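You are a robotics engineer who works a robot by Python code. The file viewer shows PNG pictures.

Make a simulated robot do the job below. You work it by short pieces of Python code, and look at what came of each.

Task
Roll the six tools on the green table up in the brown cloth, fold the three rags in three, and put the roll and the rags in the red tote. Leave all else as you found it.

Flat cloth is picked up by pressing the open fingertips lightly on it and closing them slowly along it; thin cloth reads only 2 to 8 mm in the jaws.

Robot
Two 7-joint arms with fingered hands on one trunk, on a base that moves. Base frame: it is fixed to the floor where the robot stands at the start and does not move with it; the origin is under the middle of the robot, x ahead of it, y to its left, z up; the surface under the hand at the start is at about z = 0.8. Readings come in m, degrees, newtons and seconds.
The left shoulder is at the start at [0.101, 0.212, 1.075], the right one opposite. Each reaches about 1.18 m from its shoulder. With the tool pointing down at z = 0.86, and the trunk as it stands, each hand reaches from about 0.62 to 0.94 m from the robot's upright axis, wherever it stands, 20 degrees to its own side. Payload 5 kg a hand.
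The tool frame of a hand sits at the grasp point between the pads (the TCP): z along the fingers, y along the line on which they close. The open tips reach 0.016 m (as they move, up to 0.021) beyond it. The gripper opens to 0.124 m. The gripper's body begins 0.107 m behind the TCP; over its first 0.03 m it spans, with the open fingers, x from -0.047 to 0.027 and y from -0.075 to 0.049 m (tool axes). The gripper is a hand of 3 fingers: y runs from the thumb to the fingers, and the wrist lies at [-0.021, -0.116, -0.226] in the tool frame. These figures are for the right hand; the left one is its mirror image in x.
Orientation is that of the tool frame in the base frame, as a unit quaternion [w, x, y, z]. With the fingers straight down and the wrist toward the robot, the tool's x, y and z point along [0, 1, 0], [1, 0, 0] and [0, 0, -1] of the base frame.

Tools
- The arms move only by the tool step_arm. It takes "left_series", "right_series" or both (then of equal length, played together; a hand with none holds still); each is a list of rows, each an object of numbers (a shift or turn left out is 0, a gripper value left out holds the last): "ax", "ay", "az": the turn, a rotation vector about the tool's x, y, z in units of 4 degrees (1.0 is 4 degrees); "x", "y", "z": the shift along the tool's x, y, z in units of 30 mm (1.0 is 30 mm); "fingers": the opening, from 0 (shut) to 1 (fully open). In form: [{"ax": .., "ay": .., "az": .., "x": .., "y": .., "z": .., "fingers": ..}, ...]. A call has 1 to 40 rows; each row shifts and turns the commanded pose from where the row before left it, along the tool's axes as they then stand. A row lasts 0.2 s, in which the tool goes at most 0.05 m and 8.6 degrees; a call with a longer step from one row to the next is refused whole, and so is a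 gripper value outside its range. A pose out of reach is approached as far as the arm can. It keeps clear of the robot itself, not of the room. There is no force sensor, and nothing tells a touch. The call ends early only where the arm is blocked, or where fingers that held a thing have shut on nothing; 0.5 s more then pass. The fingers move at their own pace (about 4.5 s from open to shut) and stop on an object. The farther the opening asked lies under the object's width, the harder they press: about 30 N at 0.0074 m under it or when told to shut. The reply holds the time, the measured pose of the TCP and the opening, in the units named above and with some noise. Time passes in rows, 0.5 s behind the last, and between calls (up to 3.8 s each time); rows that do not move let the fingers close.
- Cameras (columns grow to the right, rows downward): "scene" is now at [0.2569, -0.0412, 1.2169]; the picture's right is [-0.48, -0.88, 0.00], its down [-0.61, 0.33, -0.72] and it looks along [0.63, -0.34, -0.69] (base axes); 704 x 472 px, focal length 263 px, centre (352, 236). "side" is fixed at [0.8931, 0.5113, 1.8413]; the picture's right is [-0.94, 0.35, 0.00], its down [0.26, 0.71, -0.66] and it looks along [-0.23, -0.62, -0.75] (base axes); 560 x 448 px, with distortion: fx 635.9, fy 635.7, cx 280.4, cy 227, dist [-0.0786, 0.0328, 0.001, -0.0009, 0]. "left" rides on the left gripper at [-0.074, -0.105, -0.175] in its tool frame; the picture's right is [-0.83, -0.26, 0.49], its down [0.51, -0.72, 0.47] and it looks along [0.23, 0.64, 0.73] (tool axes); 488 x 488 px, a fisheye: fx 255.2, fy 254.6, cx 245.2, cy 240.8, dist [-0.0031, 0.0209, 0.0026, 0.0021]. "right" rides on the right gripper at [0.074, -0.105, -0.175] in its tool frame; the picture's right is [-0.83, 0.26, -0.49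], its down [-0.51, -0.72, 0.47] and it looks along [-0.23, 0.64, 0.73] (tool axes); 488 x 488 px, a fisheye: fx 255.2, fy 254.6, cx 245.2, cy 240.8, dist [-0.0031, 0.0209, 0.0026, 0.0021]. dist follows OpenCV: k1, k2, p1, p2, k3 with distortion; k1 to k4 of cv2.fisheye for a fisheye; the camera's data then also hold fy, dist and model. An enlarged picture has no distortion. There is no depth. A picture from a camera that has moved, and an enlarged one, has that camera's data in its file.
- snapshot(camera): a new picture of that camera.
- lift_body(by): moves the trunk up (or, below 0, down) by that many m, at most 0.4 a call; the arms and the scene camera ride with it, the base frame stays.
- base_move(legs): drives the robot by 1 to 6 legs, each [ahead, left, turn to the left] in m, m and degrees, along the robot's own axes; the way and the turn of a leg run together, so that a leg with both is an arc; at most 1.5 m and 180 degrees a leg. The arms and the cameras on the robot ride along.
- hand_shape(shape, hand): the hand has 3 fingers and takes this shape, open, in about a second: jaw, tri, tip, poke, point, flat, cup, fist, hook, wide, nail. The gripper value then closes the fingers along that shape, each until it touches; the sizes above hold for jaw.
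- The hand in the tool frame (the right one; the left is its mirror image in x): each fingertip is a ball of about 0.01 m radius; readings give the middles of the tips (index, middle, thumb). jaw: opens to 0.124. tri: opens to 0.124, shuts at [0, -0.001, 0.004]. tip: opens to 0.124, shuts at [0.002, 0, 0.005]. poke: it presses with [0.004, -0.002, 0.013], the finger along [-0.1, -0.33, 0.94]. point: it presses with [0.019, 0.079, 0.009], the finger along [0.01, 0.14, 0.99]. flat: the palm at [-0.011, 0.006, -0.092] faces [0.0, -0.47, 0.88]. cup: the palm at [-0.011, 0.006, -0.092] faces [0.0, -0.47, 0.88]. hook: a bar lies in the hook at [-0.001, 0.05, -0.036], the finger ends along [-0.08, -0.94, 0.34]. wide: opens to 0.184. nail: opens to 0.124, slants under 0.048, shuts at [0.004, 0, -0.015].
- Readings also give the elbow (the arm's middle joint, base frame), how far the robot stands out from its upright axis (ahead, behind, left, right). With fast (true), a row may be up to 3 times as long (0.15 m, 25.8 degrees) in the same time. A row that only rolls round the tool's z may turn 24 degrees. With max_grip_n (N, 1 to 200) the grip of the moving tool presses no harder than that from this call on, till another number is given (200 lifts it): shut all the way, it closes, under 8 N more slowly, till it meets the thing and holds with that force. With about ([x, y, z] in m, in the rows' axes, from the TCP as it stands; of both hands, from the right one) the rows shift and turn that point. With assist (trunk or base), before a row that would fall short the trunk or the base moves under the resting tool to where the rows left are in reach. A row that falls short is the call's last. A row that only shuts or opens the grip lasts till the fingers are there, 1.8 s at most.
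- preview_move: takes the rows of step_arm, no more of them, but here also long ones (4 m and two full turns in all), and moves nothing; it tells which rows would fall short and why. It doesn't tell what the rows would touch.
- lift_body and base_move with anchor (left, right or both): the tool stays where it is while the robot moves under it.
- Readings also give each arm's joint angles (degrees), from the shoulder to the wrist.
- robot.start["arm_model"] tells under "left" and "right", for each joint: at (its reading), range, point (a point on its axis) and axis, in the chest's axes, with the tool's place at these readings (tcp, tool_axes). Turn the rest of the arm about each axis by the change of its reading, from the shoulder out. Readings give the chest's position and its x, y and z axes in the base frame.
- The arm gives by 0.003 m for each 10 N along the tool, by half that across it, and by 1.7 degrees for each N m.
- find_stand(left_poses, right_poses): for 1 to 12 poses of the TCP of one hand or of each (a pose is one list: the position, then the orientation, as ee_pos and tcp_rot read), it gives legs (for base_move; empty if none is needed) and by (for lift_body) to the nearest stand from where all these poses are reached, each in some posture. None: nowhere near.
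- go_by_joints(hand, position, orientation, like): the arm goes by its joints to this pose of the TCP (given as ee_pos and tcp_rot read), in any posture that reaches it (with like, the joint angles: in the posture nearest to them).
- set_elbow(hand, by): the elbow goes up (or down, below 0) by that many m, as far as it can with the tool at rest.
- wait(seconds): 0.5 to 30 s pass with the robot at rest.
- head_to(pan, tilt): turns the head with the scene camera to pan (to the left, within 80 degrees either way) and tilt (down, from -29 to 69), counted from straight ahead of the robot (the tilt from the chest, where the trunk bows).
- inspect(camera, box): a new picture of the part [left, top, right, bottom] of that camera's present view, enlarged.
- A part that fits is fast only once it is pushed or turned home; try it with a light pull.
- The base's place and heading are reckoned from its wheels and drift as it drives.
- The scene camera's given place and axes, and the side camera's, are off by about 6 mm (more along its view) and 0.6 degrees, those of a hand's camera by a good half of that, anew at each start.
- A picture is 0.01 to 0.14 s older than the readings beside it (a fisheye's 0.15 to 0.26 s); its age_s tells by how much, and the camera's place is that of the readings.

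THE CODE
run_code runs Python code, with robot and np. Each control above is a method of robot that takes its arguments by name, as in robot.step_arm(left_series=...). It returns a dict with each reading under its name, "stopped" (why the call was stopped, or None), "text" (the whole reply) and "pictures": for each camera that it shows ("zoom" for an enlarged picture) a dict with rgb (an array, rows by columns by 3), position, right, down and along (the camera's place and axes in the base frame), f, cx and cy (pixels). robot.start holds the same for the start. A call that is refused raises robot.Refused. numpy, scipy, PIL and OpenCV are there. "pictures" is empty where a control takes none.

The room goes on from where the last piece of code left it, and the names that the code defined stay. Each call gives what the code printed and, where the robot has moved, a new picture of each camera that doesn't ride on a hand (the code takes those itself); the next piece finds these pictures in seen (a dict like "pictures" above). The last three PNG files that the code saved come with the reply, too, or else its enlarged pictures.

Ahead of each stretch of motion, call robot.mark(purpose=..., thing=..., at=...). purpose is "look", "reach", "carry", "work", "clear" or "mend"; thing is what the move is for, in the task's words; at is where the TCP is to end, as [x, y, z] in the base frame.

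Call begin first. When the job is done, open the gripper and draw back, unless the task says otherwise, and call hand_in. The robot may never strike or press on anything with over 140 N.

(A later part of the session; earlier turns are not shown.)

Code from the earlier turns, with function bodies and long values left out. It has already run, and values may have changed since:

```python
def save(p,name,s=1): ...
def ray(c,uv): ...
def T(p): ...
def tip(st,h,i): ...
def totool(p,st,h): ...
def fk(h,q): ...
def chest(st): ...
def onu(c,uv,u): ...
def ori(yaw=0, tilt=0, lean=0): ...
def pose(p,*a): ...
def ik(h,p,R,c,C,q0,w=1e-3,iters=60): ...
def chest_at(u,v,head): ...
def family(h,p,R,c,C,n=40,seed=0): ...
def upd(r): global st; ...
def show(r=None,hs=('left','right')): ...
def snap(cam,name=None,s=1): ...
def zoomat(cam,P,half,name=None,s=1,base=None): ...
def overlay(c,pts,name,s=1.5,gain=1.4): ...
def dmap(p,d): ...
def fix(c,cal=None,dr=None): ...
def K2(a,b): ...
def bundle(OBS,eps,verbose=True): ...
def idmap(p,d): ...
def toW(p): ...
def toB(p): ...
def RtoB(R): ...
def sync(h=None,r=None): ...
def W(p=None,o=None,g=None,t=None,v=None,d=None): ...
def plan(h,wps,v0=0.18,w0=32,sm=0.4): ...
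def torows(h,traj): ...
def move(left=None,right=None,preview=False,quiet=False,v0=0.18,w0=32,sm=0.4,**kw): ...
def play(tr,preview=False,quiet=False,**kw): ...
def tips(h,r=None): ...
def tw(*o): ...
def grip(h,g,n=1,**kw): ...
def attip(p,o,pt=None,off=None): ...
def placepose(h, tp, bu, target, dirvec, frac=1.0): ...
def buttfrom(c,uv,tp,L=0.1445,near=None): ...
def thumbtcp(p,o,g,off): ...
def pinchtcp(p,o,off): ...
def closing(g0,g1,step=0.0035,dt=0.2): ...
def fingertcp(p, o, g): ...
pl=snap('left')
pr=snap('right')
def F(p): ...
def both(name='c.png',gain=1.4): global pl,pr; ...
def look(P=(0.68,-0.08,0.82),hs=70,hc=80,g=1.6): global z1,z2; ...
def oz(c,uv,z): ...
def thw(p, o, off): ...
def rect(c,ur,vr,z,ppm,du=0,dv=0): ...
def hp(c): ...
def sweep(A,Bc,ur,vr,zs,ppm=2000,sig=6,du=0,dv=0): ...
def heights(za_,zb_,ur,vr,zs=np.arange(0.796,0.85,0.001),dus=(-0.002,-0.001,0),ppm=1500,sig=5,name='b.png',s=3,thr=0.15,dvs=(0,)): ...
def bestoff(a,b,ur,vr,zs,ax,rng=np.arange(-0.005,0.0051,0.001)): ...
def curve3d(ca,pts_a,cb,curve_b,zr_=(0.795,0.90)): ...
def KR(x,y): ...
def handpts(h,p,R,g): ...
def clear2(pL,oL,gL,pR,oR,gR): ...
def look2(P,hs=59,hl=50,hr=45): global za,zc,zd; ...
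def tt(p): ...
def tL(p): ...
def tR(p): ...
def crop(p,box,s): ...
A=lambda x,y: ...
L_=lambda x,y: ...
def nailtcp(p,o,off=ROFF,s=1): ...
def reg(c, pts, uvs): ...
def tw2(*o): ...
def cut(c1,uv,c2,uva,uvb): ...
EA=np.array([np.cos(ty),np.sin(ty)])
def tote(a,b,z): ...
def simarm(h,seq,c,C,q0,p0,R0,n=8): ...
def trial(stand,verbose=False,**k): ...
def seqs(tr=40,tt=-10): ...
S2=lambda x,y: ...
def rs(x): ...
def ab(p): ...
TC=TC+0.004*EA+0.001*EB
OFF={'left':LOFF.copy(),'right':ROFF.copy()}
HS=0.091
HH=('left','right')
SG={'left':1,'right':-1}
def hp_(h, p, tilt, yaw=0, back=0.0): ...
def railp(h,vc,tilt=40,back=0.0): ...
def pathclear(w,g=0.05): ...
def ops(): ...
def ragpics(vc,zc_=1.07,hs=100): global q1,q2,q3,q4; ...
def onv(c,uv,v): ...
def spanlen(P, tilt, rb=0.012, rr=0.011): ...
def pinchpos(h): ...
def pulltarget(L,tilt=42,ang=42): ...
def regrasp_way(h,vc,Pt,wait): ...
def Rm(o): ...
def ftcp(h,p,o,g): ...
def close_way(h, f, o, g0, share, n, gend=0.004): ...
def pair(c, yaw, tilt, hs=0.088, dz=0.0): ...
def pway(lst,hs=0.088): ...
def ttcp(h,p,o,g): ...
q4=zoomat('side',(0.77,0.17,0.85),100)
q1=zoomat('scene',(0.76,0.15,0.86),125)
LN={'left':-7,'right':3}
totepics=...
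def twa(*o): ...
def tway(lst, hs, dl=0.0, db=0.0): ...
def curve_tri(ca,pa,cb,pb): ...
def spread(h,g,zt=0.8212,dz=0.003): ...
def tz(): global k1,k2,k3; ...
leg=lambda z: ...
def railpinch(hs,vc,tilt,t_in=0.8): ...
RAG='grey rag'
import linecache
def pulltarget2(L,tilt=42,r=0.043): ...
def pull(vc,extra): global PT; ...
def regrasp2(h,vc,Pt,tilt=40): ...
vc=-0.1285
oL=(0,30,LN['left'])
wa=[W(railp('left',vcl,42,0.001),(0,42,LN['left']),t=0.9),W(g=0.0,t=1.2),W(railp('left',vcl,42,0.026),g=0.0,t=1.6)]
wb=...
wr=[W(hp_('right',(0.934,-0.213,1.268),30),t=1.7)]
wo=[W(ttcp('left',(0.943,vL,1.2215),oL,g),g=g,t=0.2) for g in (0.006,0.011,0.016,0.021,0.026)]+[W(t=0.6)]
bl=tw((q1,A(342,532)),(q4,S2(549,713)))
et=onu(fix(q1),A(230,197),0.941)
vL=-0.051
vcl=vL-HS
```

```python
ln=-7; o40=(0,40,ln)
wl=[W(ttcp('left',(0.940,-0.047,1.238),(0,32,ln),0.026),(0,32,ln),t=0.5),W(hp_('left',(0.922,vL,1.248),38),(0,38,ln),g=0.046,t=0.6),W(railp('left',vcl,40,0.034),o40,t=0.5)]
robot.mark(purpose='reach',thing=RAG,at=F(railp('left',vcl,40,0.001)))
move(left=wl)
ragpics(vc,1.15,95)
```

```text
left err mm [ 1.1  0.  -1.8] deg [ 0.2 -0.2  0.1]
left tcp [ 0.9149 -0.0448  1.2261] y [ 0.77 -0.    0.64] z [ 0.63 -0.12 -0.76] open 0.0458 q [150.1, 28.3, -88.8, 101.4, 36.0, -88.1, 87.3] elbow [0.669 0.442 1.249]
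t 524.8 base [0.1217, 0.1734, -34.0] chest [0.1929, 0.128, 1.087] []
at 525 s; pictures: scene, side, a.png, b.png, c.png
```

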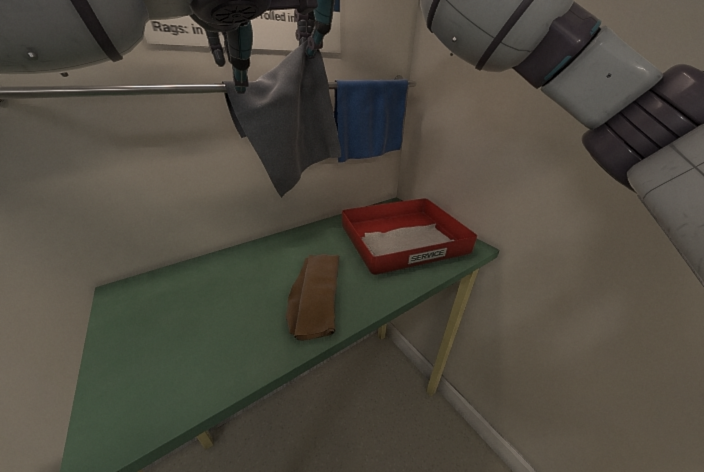

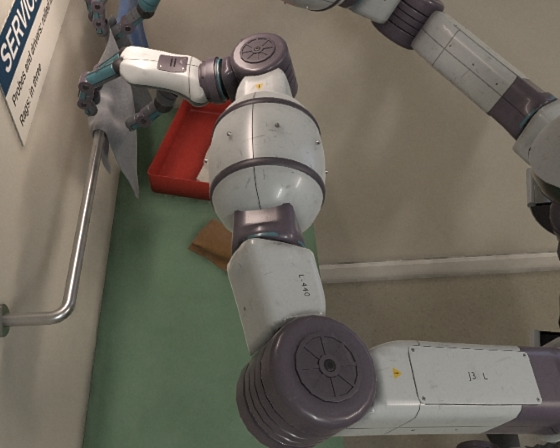

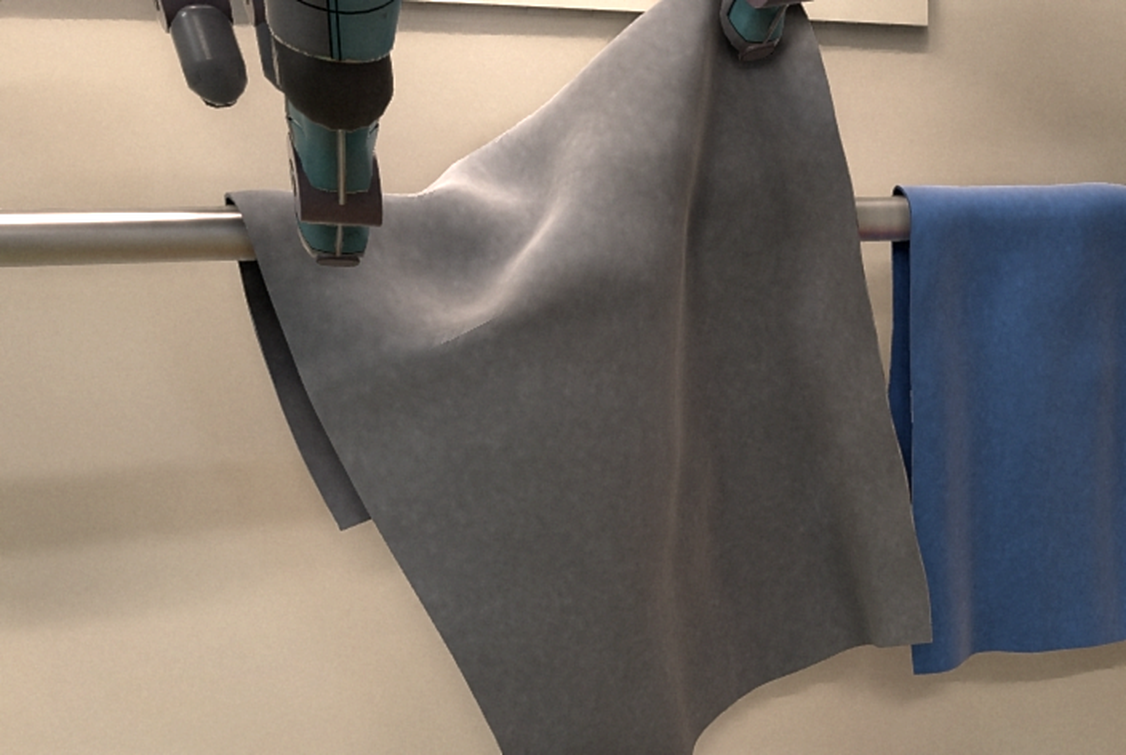

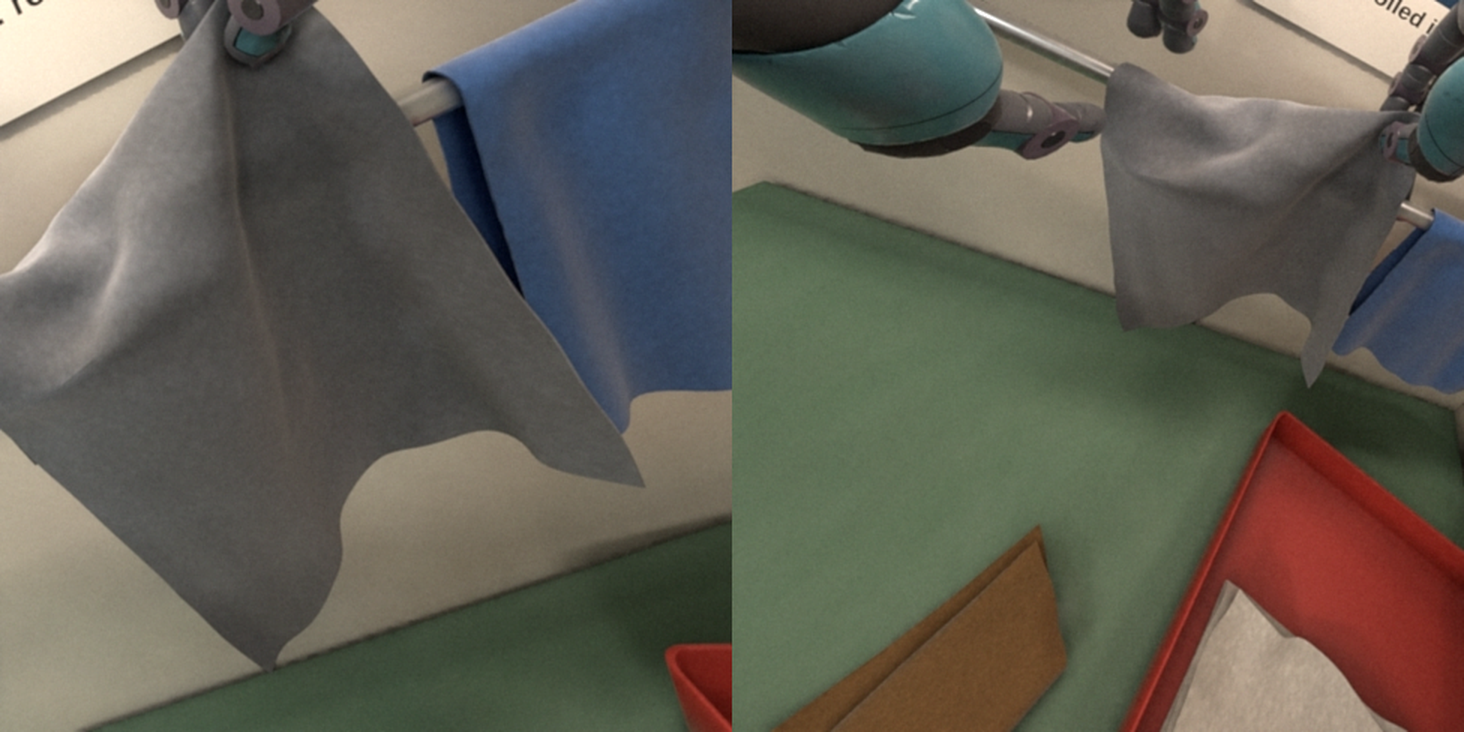

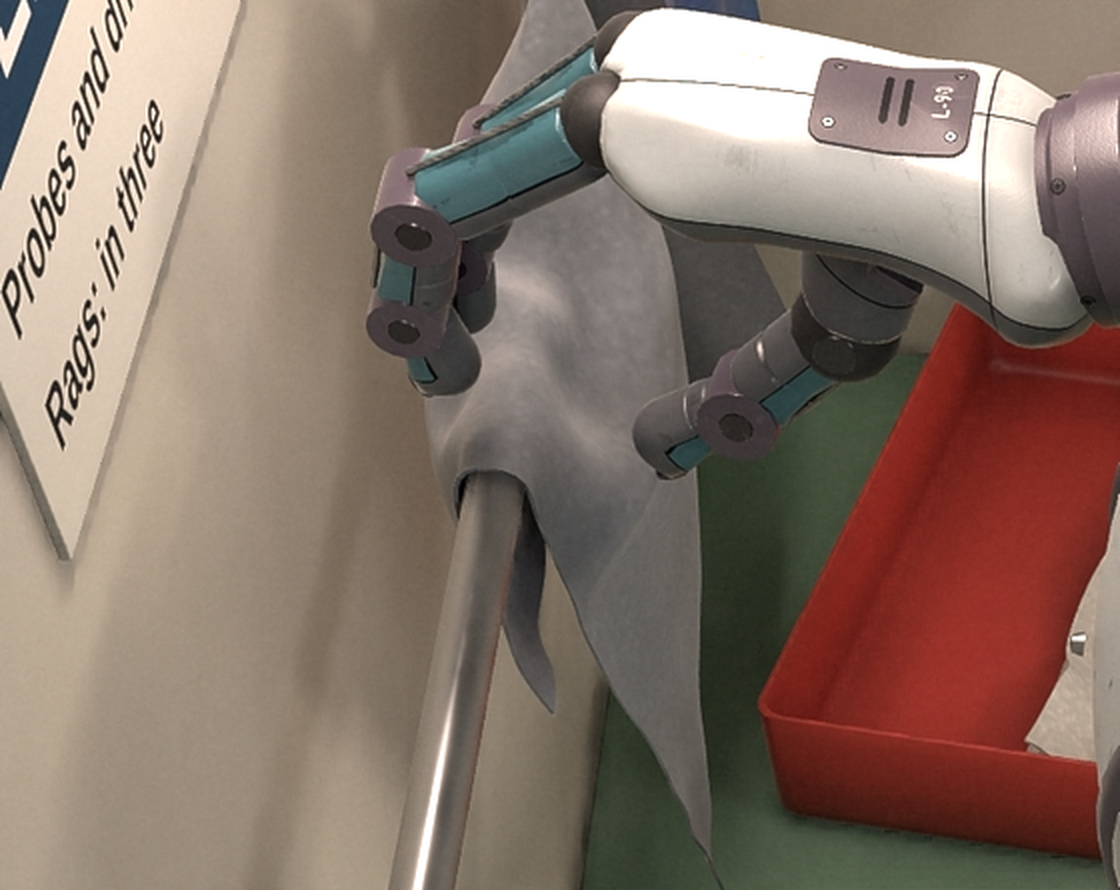

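```python
move(left=[W(railp('left',vcl,37,0.001),(0,37,LN['left']),t=0.8),W(g=0.0,t=1.2),W(railp('left',vcl,37,0.026),g=0.0,t=1.6)],max_grip_n=6,quiet=True); print(ops())
if 0.0025<ops()['left']<0.014:
    hs=0.088
    w=pway([((0.925,-0.134,1.305),0,30,1.4),((0.83,-0.16,1.29),-3,26,1.2),((0.775,-0.30,1.17),-12,14,1.6),(tote(0.025,0.0,1.11),-15.3,10,1.4)],hs)
    print(pathclear(w,0.01)); r=move(**w,preview=True)
```

```text
{'left': 0.0059, 'right': 0.0095}
0.017
30 rows; every row is in reach
left fingertips at the last pose, as now bent (base frame): [[0.702, -0.567, 1.112], [0.716, -0.548, 1.109], [0.689, -0.549, 1.109]]
right fingertips at the last pose, as now bent (base frame): [[0.619, -0.71, 1.113], [0.608, -0.73, 1.111], [0.597, -0.705, 1.111]]
at 529 s; pictures: scene, side
```

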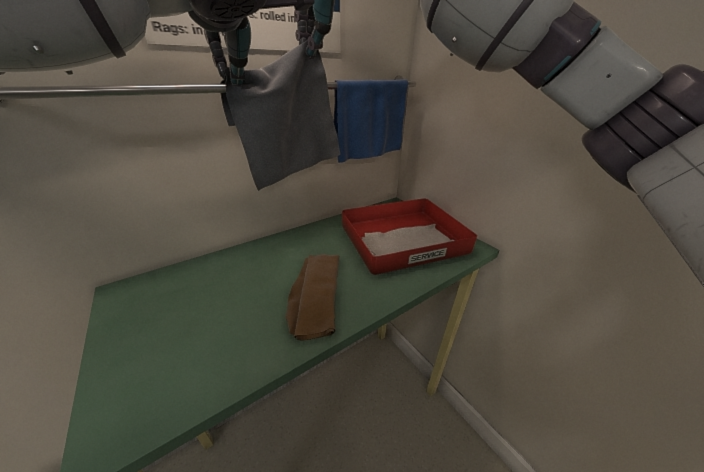

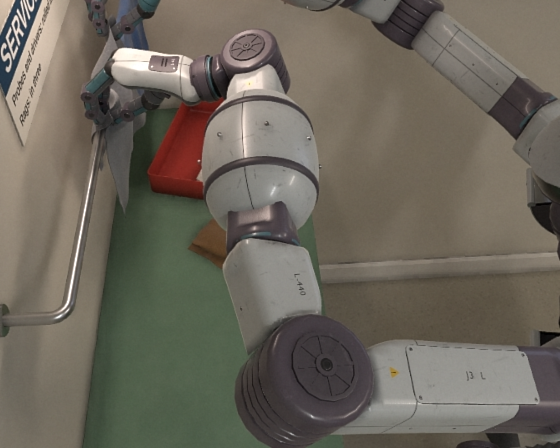

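```python
robot.mark(purpose='carry',thing=RAG,at=F(w['left'][-1]['p']))
move(**w); print(ops())
totepics(0.97,130,150)
```

```text
left err mm [ 0.7 -0.2 -1.3] deg [ 0.1 -0.1  0.1]
right err mm [-0.4  1.3 -1.2] deg [-0.2  0.  -0.3]
left tcp [ 0.8265 -0.3317  1.1126] y [ 0.95 -0.26  0.17] z [ 0.13 -0.16 -0.98] open 0.0059 q [145.1, -2.3, -86.7, 66.2, 63.2, -78.5, 74.9] elbow [0.641 0.188 1.228]
right tcp [ 0.7812 -0.5077  1.1137] y [ 0.95 -0.26  0.18] z [ 0.18  0.   -0.98] open 0.0095 q [133.4, 61.1, -69.9, 81.7, 77.4, -70.4, 18.9] elbow [ 0.226 -0.49   1.119]
t 536.0 base [0.1217, 0.1734, -34.0] chest [0.1926, 0.1282, 1.0875] []
{'left': 0.0059, 'right': 0.0095}
at 538 s; pictures: scene, side, a.png, b.png, c.png
```

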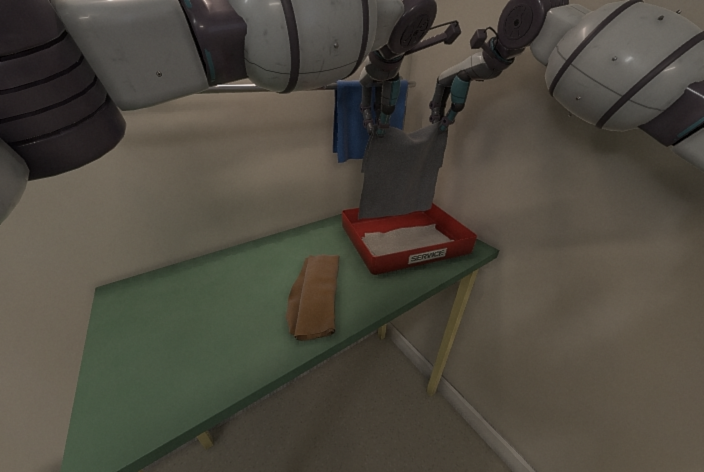

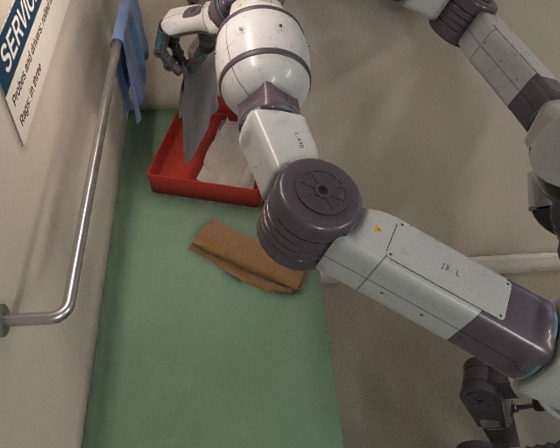

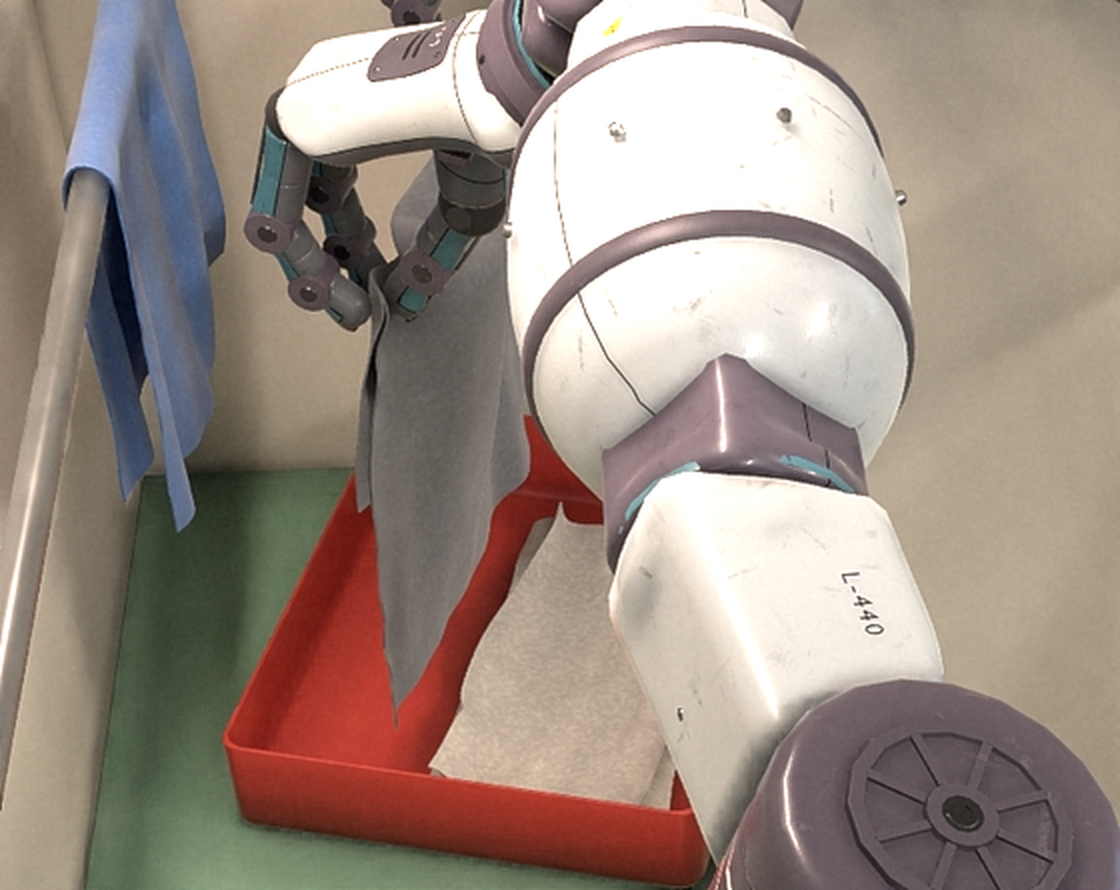

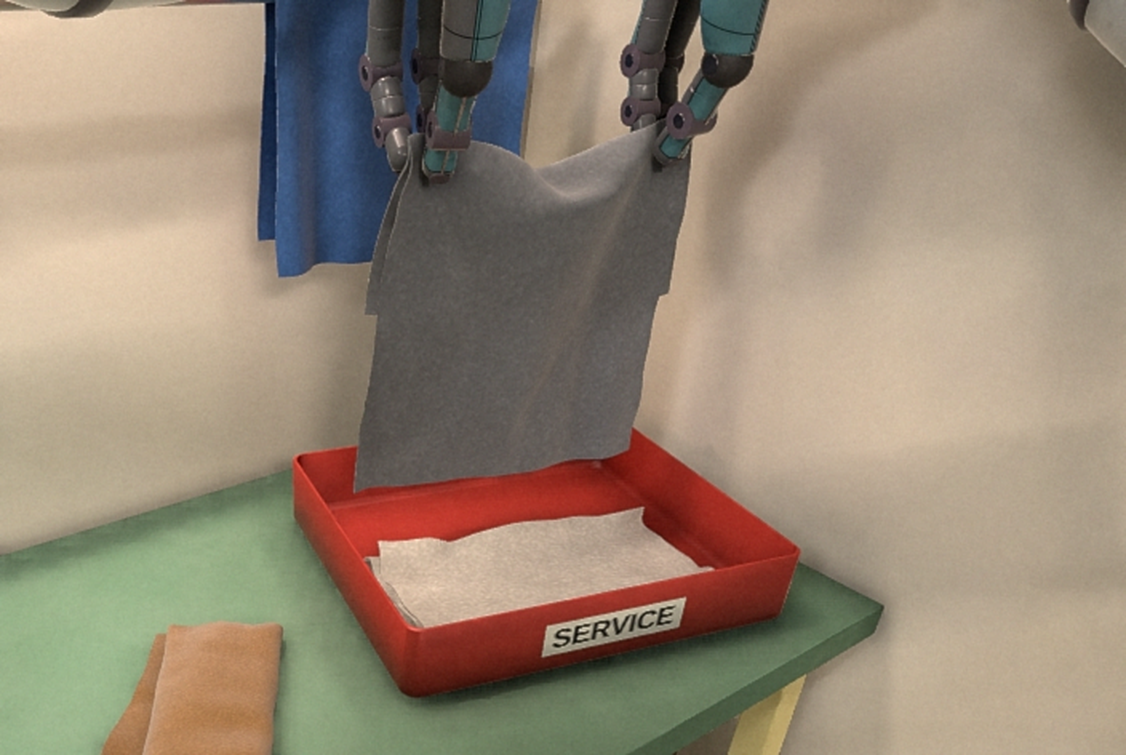

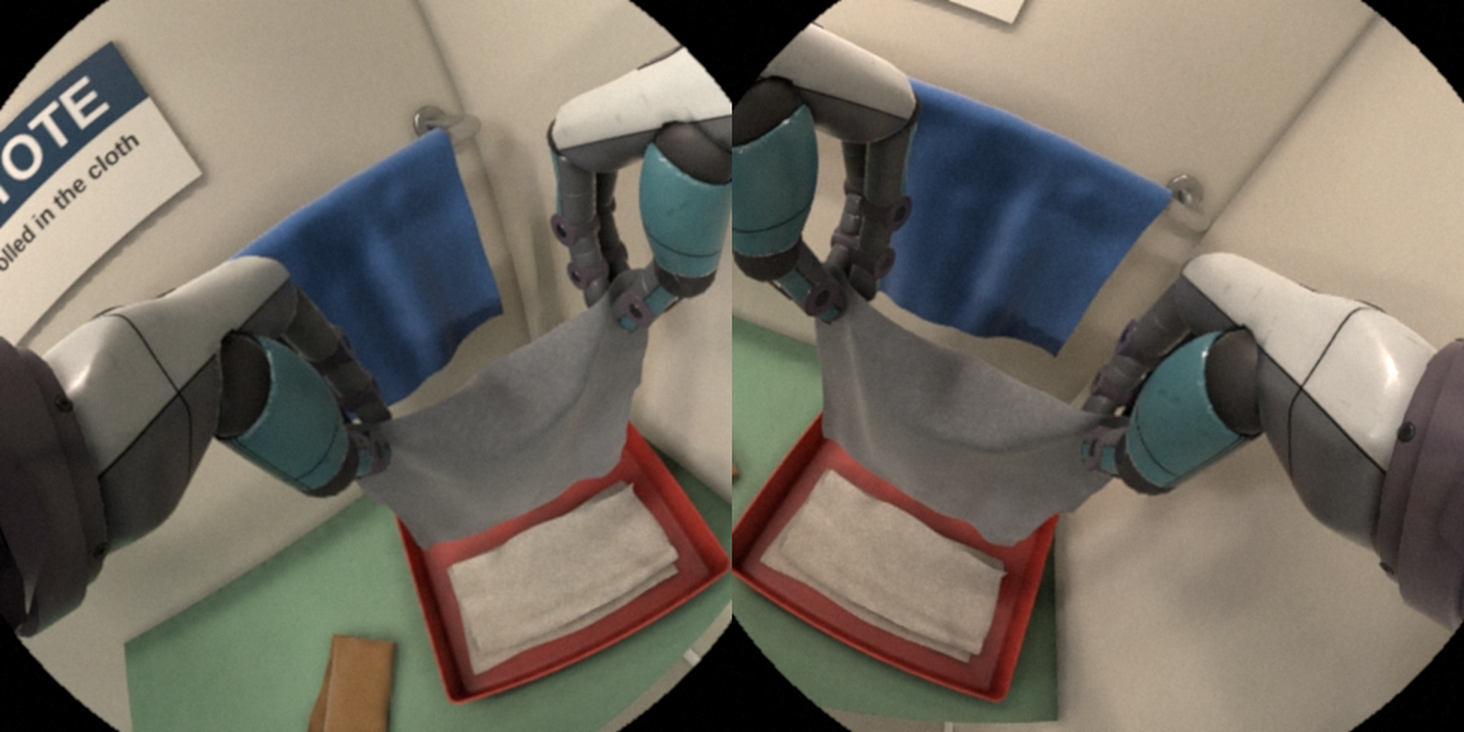

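```python
print('long L',twa((q1,A(354,491)),(q4,S2(397,726)),(pl,L_(422,550))))
print('long L (scene+side)',twa((q1,A(354,491)),(q4,S2(397,726))))
print('long R',twa((q1,A(629,450)),(pl,L_(626,447))))
print('short L',twa((q1,A(365,313)),(q4,S2(359,512))))
print('short R',twa((q1,A(668,293)),(pl,L_(640,383))))
def ona(c,uv,a):
    c=fix(c); d=T(ray(c,uv)); o=T(c['position']); s=(a-(o[:2]-TC)@EA)/(d[:2]@EA); return ab(o+s*d)
for n,p in dict(lR=(629,450),sR=(668,293),mid=(490,478)).items(): print(n,[ona(q1,A(*p),a) for a in (0.02,0.03,0.04)])
print({h:ab(pinchpos(h)) for h in HH})
print('beige',[ab(oz(q1,A(*p),0.815)) for p in ((378,541),(500,527),(643,508))])
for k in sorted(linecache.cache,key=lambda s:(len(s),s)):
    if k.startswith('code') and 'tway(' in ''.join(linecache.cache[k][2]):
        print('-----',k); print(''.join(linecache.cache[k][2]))
```

```text
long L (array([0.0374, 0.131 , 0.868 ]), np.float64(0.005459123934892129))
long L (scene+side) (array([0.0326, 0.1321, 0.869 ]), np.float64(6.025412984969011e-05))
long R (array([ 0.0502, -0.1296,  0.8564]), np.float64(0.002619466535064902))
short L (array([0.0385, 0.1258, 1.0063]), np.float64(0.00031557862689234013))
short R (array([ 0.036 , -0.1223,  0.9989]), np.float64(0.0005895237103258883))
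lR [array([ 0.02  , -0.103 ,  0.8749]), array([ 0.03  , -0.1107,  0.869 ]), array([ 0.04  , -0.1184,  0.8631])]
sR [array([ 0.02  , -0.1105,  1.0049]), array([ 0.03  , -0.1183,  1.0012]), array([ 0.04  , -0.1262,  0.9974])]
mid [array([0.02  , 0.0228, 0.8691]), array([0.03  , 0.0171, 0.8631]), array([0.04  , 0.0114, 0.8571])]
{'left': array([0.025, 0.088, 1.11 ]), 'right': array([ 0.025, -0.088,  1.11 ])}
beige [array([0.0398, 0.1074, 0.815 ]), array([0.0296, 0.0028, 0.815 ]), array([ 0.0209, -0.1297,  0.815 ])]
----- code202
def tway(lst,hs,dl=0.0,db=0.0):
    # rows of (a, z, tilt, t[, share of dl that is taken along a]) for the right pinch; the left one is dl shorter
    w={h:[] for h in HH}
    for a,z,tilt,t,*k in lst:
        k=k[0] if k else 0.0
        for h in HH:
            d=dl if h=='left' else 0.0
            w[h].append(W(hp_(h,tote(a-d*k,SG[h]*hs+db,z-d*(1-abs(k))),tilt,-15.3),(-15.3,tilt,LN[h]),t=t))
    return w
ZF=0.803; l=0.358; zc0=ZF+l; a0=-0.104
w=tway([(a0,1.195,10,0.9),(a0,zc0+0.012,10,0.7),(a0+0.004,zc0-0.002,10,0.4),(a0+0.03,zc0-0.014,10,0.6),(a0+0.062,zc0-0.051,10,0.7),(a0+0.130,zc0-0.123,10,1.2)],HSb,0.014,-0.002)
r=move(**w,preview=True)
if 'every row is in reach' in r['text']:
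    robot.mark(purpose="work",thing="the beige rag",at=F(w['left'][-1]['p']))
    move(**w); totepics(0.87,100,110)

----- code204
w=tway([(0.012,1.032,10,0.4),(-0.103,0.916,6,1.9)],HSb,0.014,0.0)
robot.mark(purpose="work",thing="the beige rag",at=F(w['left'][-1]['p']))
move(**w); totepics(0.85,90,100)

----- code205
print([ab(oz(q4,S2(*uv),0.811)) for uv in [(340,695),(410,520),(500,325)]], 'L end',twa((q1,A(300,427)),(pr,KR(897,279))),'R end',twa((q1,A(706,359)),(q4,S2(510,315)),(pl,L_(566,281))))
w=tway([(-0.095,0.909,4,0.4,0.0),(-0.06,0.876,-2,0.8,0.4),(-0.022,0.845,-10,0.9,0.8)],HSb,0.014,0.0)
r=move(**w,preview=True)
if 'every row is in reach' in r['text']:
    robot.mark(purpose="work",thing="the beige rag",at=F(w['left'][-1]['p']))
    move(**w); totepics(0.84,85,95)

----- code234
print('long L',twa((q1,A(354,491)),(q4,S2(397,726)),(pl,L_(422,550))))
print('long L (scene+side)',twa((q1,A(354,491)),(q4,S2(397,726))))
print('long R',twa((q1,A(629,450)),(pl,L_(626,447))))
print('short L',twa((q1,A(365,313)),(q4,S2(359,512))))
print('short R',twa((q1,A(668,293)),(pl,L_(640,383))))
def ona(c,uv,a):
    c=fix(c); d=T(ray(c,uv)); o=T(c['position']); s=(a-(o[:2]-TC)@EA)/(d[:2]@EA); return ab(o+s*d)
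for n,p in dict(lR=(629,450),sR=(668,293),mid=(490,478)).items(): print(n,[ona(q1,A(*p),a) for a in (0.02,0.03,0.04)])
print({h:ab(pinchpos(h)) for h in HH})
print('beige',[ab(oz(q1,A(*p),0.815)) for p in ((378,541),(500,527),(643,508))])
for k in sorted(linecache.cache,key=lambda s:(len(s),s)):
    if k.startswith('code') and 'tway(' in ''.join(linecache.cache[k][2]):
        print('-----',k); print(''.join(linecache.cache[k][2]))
at 538 s; pictures: none, as the robot has not moved
```

```python
HSg=0.0905
w=tway([(0.016,1.071,10,0.7),(0.012,1.057,10,0.4),(-0.014,1.045,9,0.6),(-0.046,1.008,7,0.7),(-0.106,0.943,4,1.2)],HSg,0.007,-0.002)
r=move(**w,preview=True)
if 'every row is in reach' in r['text']:
    robot.mark(purpose="work",thing="grey rag",at=F(w['left'][-1]['p']))
    move(**w); print(ops()); totepics(0.86,90,100)
```

```text
20 rows; every row is in reach
left fingertips at the last pose, as now bent (base frame): [[0.591, -0.497, 0.937], [0.605, -0.478, 0.934], [0.578, -0.479, 0.936]]
right fingertips at the last pose, as now bent (base frame): [[0.505, -0.644, 0.945], [0.494, -0.665, 0.943], [0.484, -0.639, 0.945]]
left err mm [0.6 0.2 0.1] deg [-0.1  0.1  0. ]
right err mm [-0.8  1.  -0.3] deg [-0.1  0.2  0.2]
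left tcp [ 0.7007 -0.2964  0.9401] y [ 0.96 -0.26  0.07] z [ 0.04 -0.13 -0.99] open 0.0059 q [136.8, 2.4, -91.9, 91.1, 58.7, -83.5, 95.6] elbow [0.672 0.219 1.159]
right tcp [ 0.6537 -0.4777  0.9477] y [ 0.96 -0.27  0.07] z [ 0.08  0.03 -1.  ] open 0.0095 q [120.5, 78.6, -72.2, 105.1, 76.7, -63.2, 27.8] elbow [ 0.085 -0.509  1.073]
t 542.9 base [0.1218, 0.1733, -34.0] chest [0.1924, 0.1281, 1.0879] []
{'left': 0.0059, 'right': 0.0095}
at 543 s; pictures: scene, side, a.png, b.png, c.png
```

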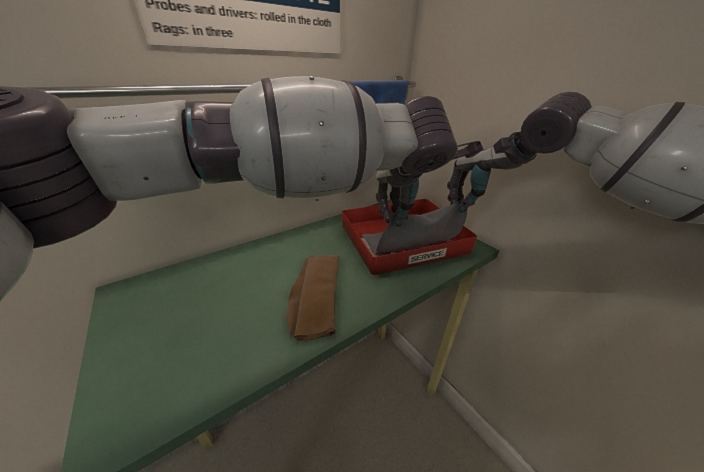

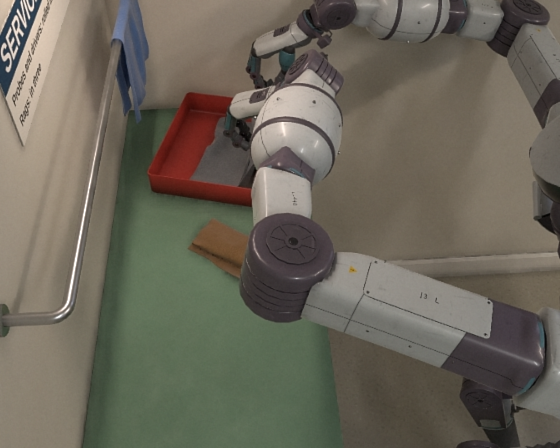

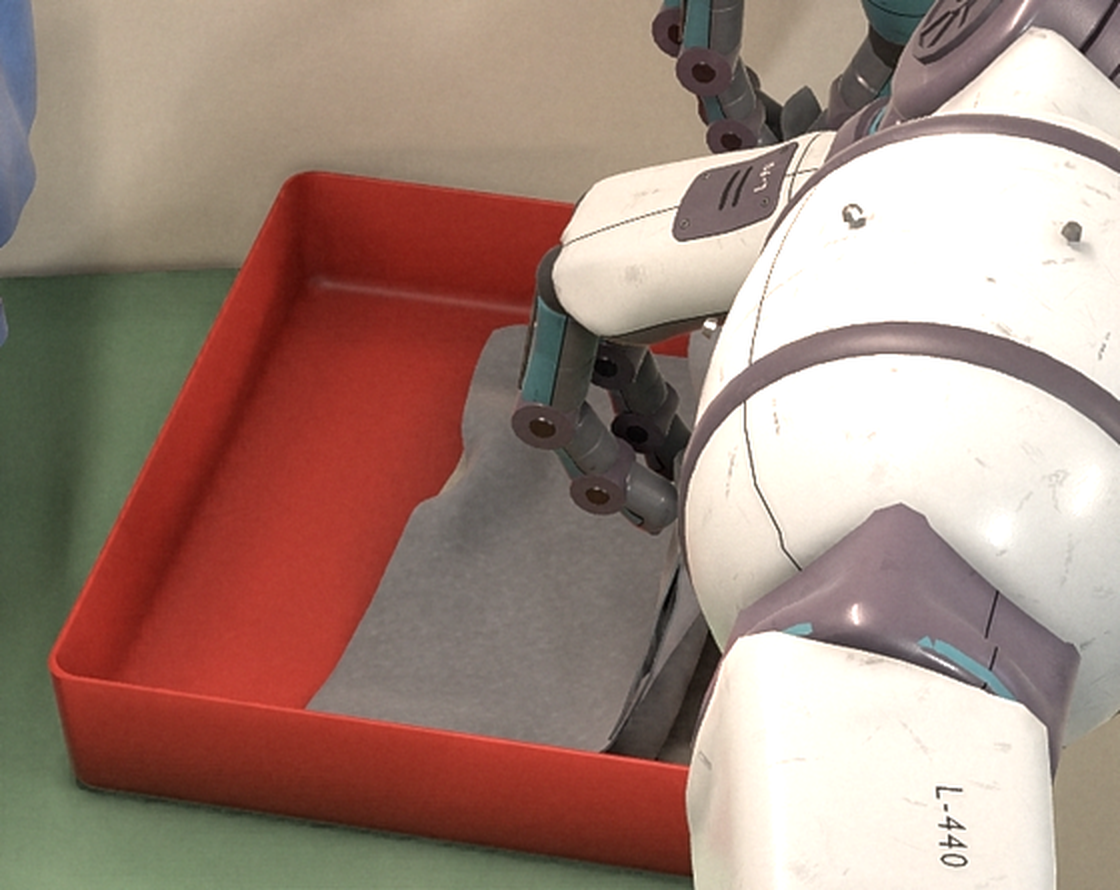

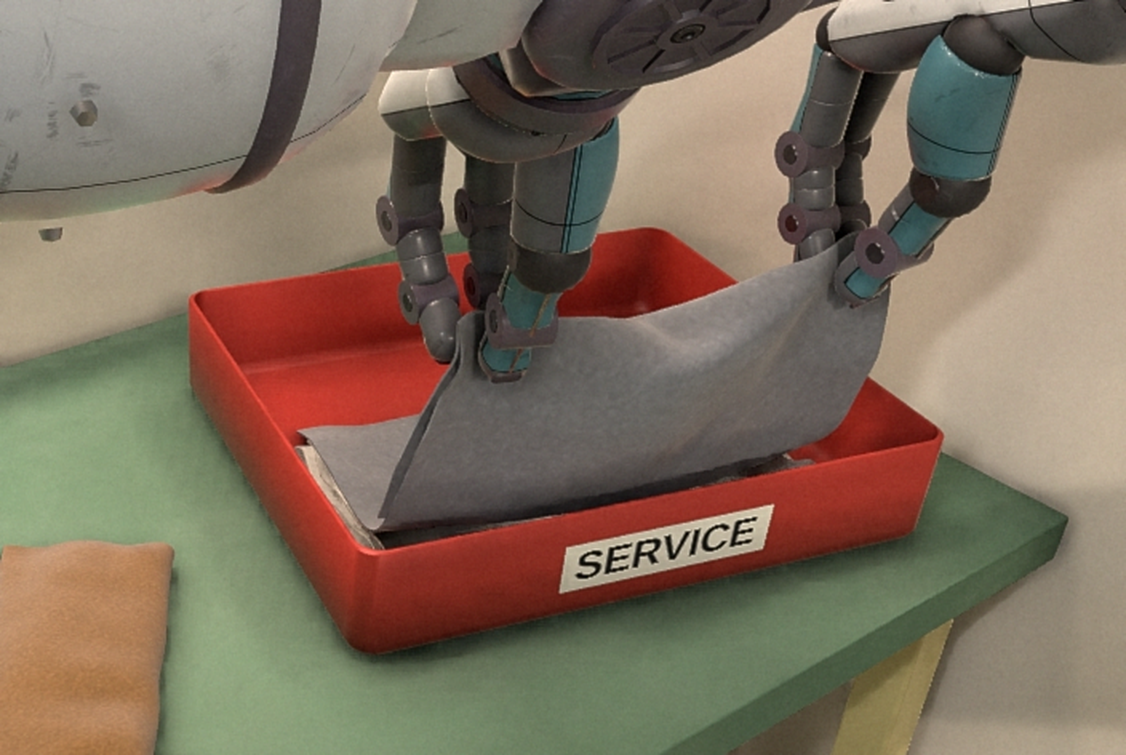

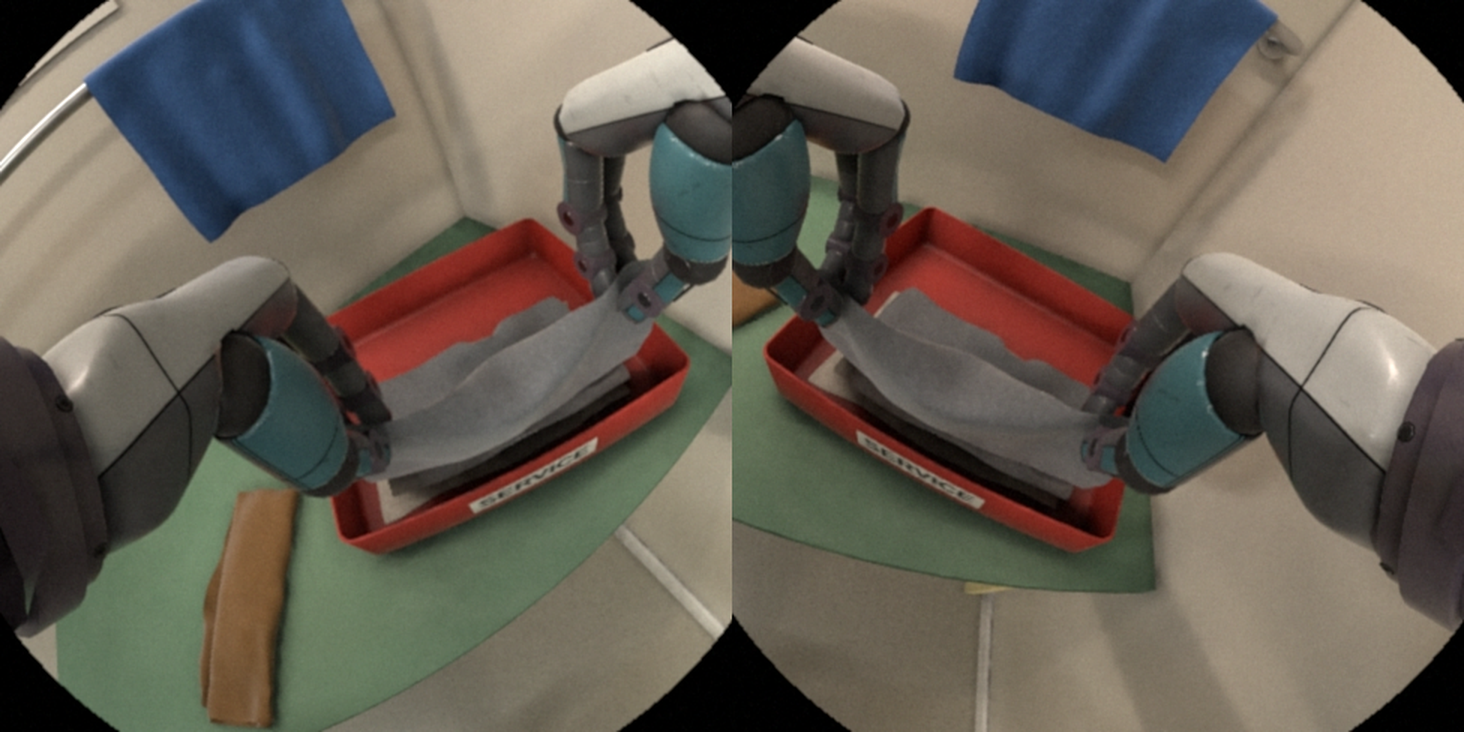

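```python
print('long hem L',twa((q1,A(298,430)),(pr,KR(908,288))))
print('hem by side',[ab(oz(q4,S2(*uv),0.818)) for uv in [(310,706),(370,600),(415,507),(462,450),(495,331)]])
print('short L',twa((q1,A(383,521)),(q4,S2(606,750))))
z1=zoomat('scene',tote(-0.07,0.11,0.85),35); save(np.clip(z1['rgb']*2.2,0,255).astype(np.uint8),'a.png',1.6)
z2=zoomat('side',tote(-0.07,0.11,0.85),40); save(np.clip(z2['rgb']*1.7,0,255).astype(np.uint8),'b.png',1.6)
```

```text
long hem L (array([0.0402, 0.1148, 0.8063]), np.float64(0.0036574418408112513))
hem by side [array([0.0412, 0.1126, 0.818 ]), array([0.036 , 0.0518, 0.818 ]), array([ 0.034 , -0.0036,  0.818 ]), array([ 0.0251, -0.0404,  0.818 ]), array([ 0.0321, -0.1154,  0.818 ])]
short L (array([-0.0752,  0.119 ,  0.8273]), np.float64(0.001838923329168044))
at 543 s; pictures: a.png, b.png
```

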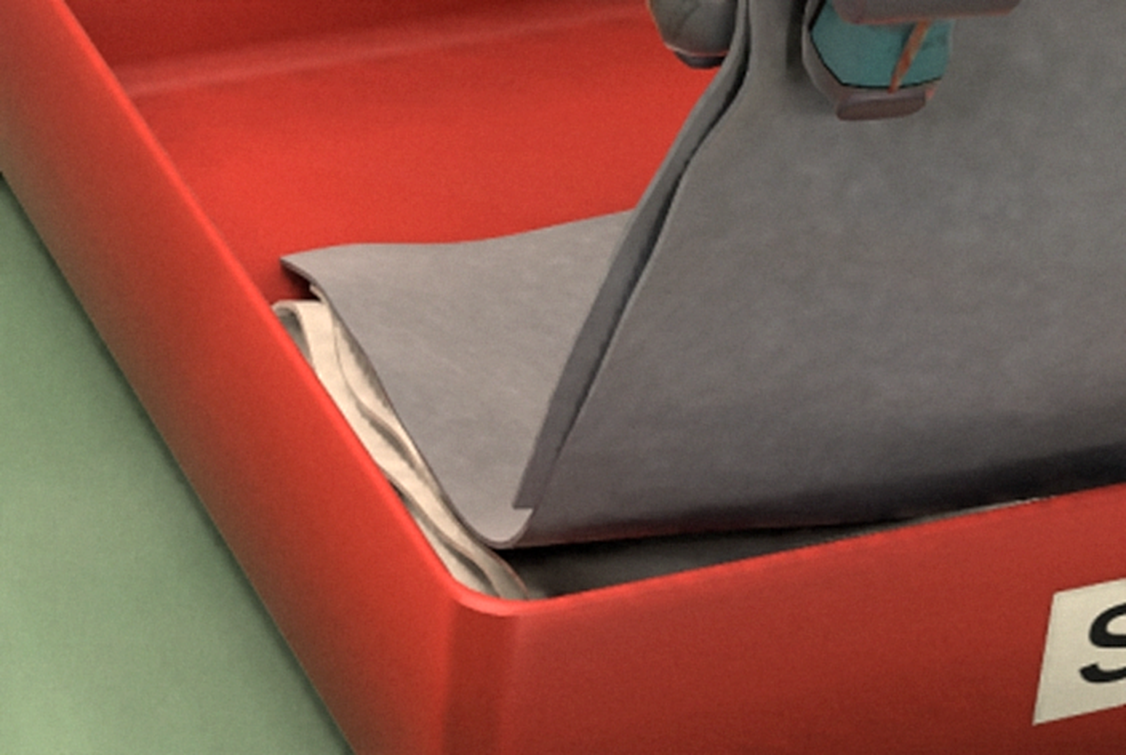

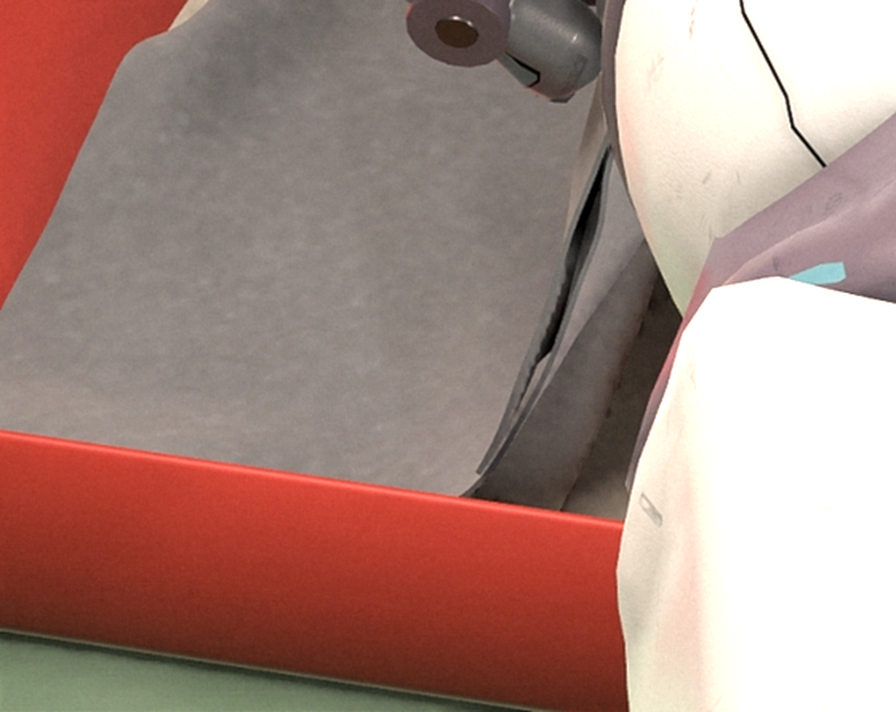

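```python
def tway2(lst,hs,db=0.0):
    w={h:[] for h in HH}
    for a,z,tilt,t,dz,da in lst:
        for h in HH:
            k=1.0 if h=='left' else 0.0
            w[h].append(W(hp_(h,tote(a+da*k,SG[h]*hs+db,z+dz*k),tilt,-15.3),(-15.3,tilt,LN[h]),t=t))
    return w
w=tway2([(-0.104,0.929,3,0.5,-0.006,0),(-0.088,0.917,2,0.5,-0.005,0),(-0.043,0.882,-2,0.9,-0.003,0),(0.015,0.839,-10,1.1,0,0.002)],HSg,-0.002)
r=move(**w,preview=True)
if 'every row is in reach' in r['text']:
    robot.mark(purpose="work",thing="grey rag",at=F(w['left'][-1]['p']))
    move(**w); print(ops()); tz(); q4=zoomat('side',tote(0,0,0.83),75); save(np.clip(q4['rgb']*1.6,0,255).astype(np.uint8),'c.png',2)
```

```text
17 rows; every row is in reach
left fingertips at the last pose, as now bent (base frame): [[0.695, -0.562, 0.837], [0.709, -0.543, 0.834], [0.683, -0.545, 0.841]]
right fingertips at the last pose, as now bent (base frame): [[0.608, -0.708, 0.837], [0.596, -0.728, 0.836], [0.587, -0.704, 0.843]]
left err mm [ 0.7 -0.2 -1.9] deg [0.  0.1 0.3]
right err mm [-1.1  1.4 -1. ] deg [ 0.2  0.  -0.1]
left tcp [ 0.8203 -0.3295  0.841 ] y [ 0.95 -0.27 -0.17] z [-0.2  -0.07 -0.98] open 0.0059 q [127.5, -3.8, -90.7, 60.4, 68.0, -73.7, 72.2] elbow [0.66  0.17  1.081]
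right tcp [ 0.771  -0.5096  0.8429] y [ 0.95 -0.26 -0.18] z [-0.16  0.1  -0.98] open 0.0095 q [119.8, 58.5, -78.1, 76.1, 80.4, -68.4, 16.8] elbow [ 0.25  -0.484  1.049]
t 546.9 base [0.1217, 0.1734, -34.0] chest [0.1928, 0.1282, 1.087] []
{'left': 0.0059, 'right': 0.0095}
at 547 s; pictures: scene, side, a.png, b.png, c.png
```

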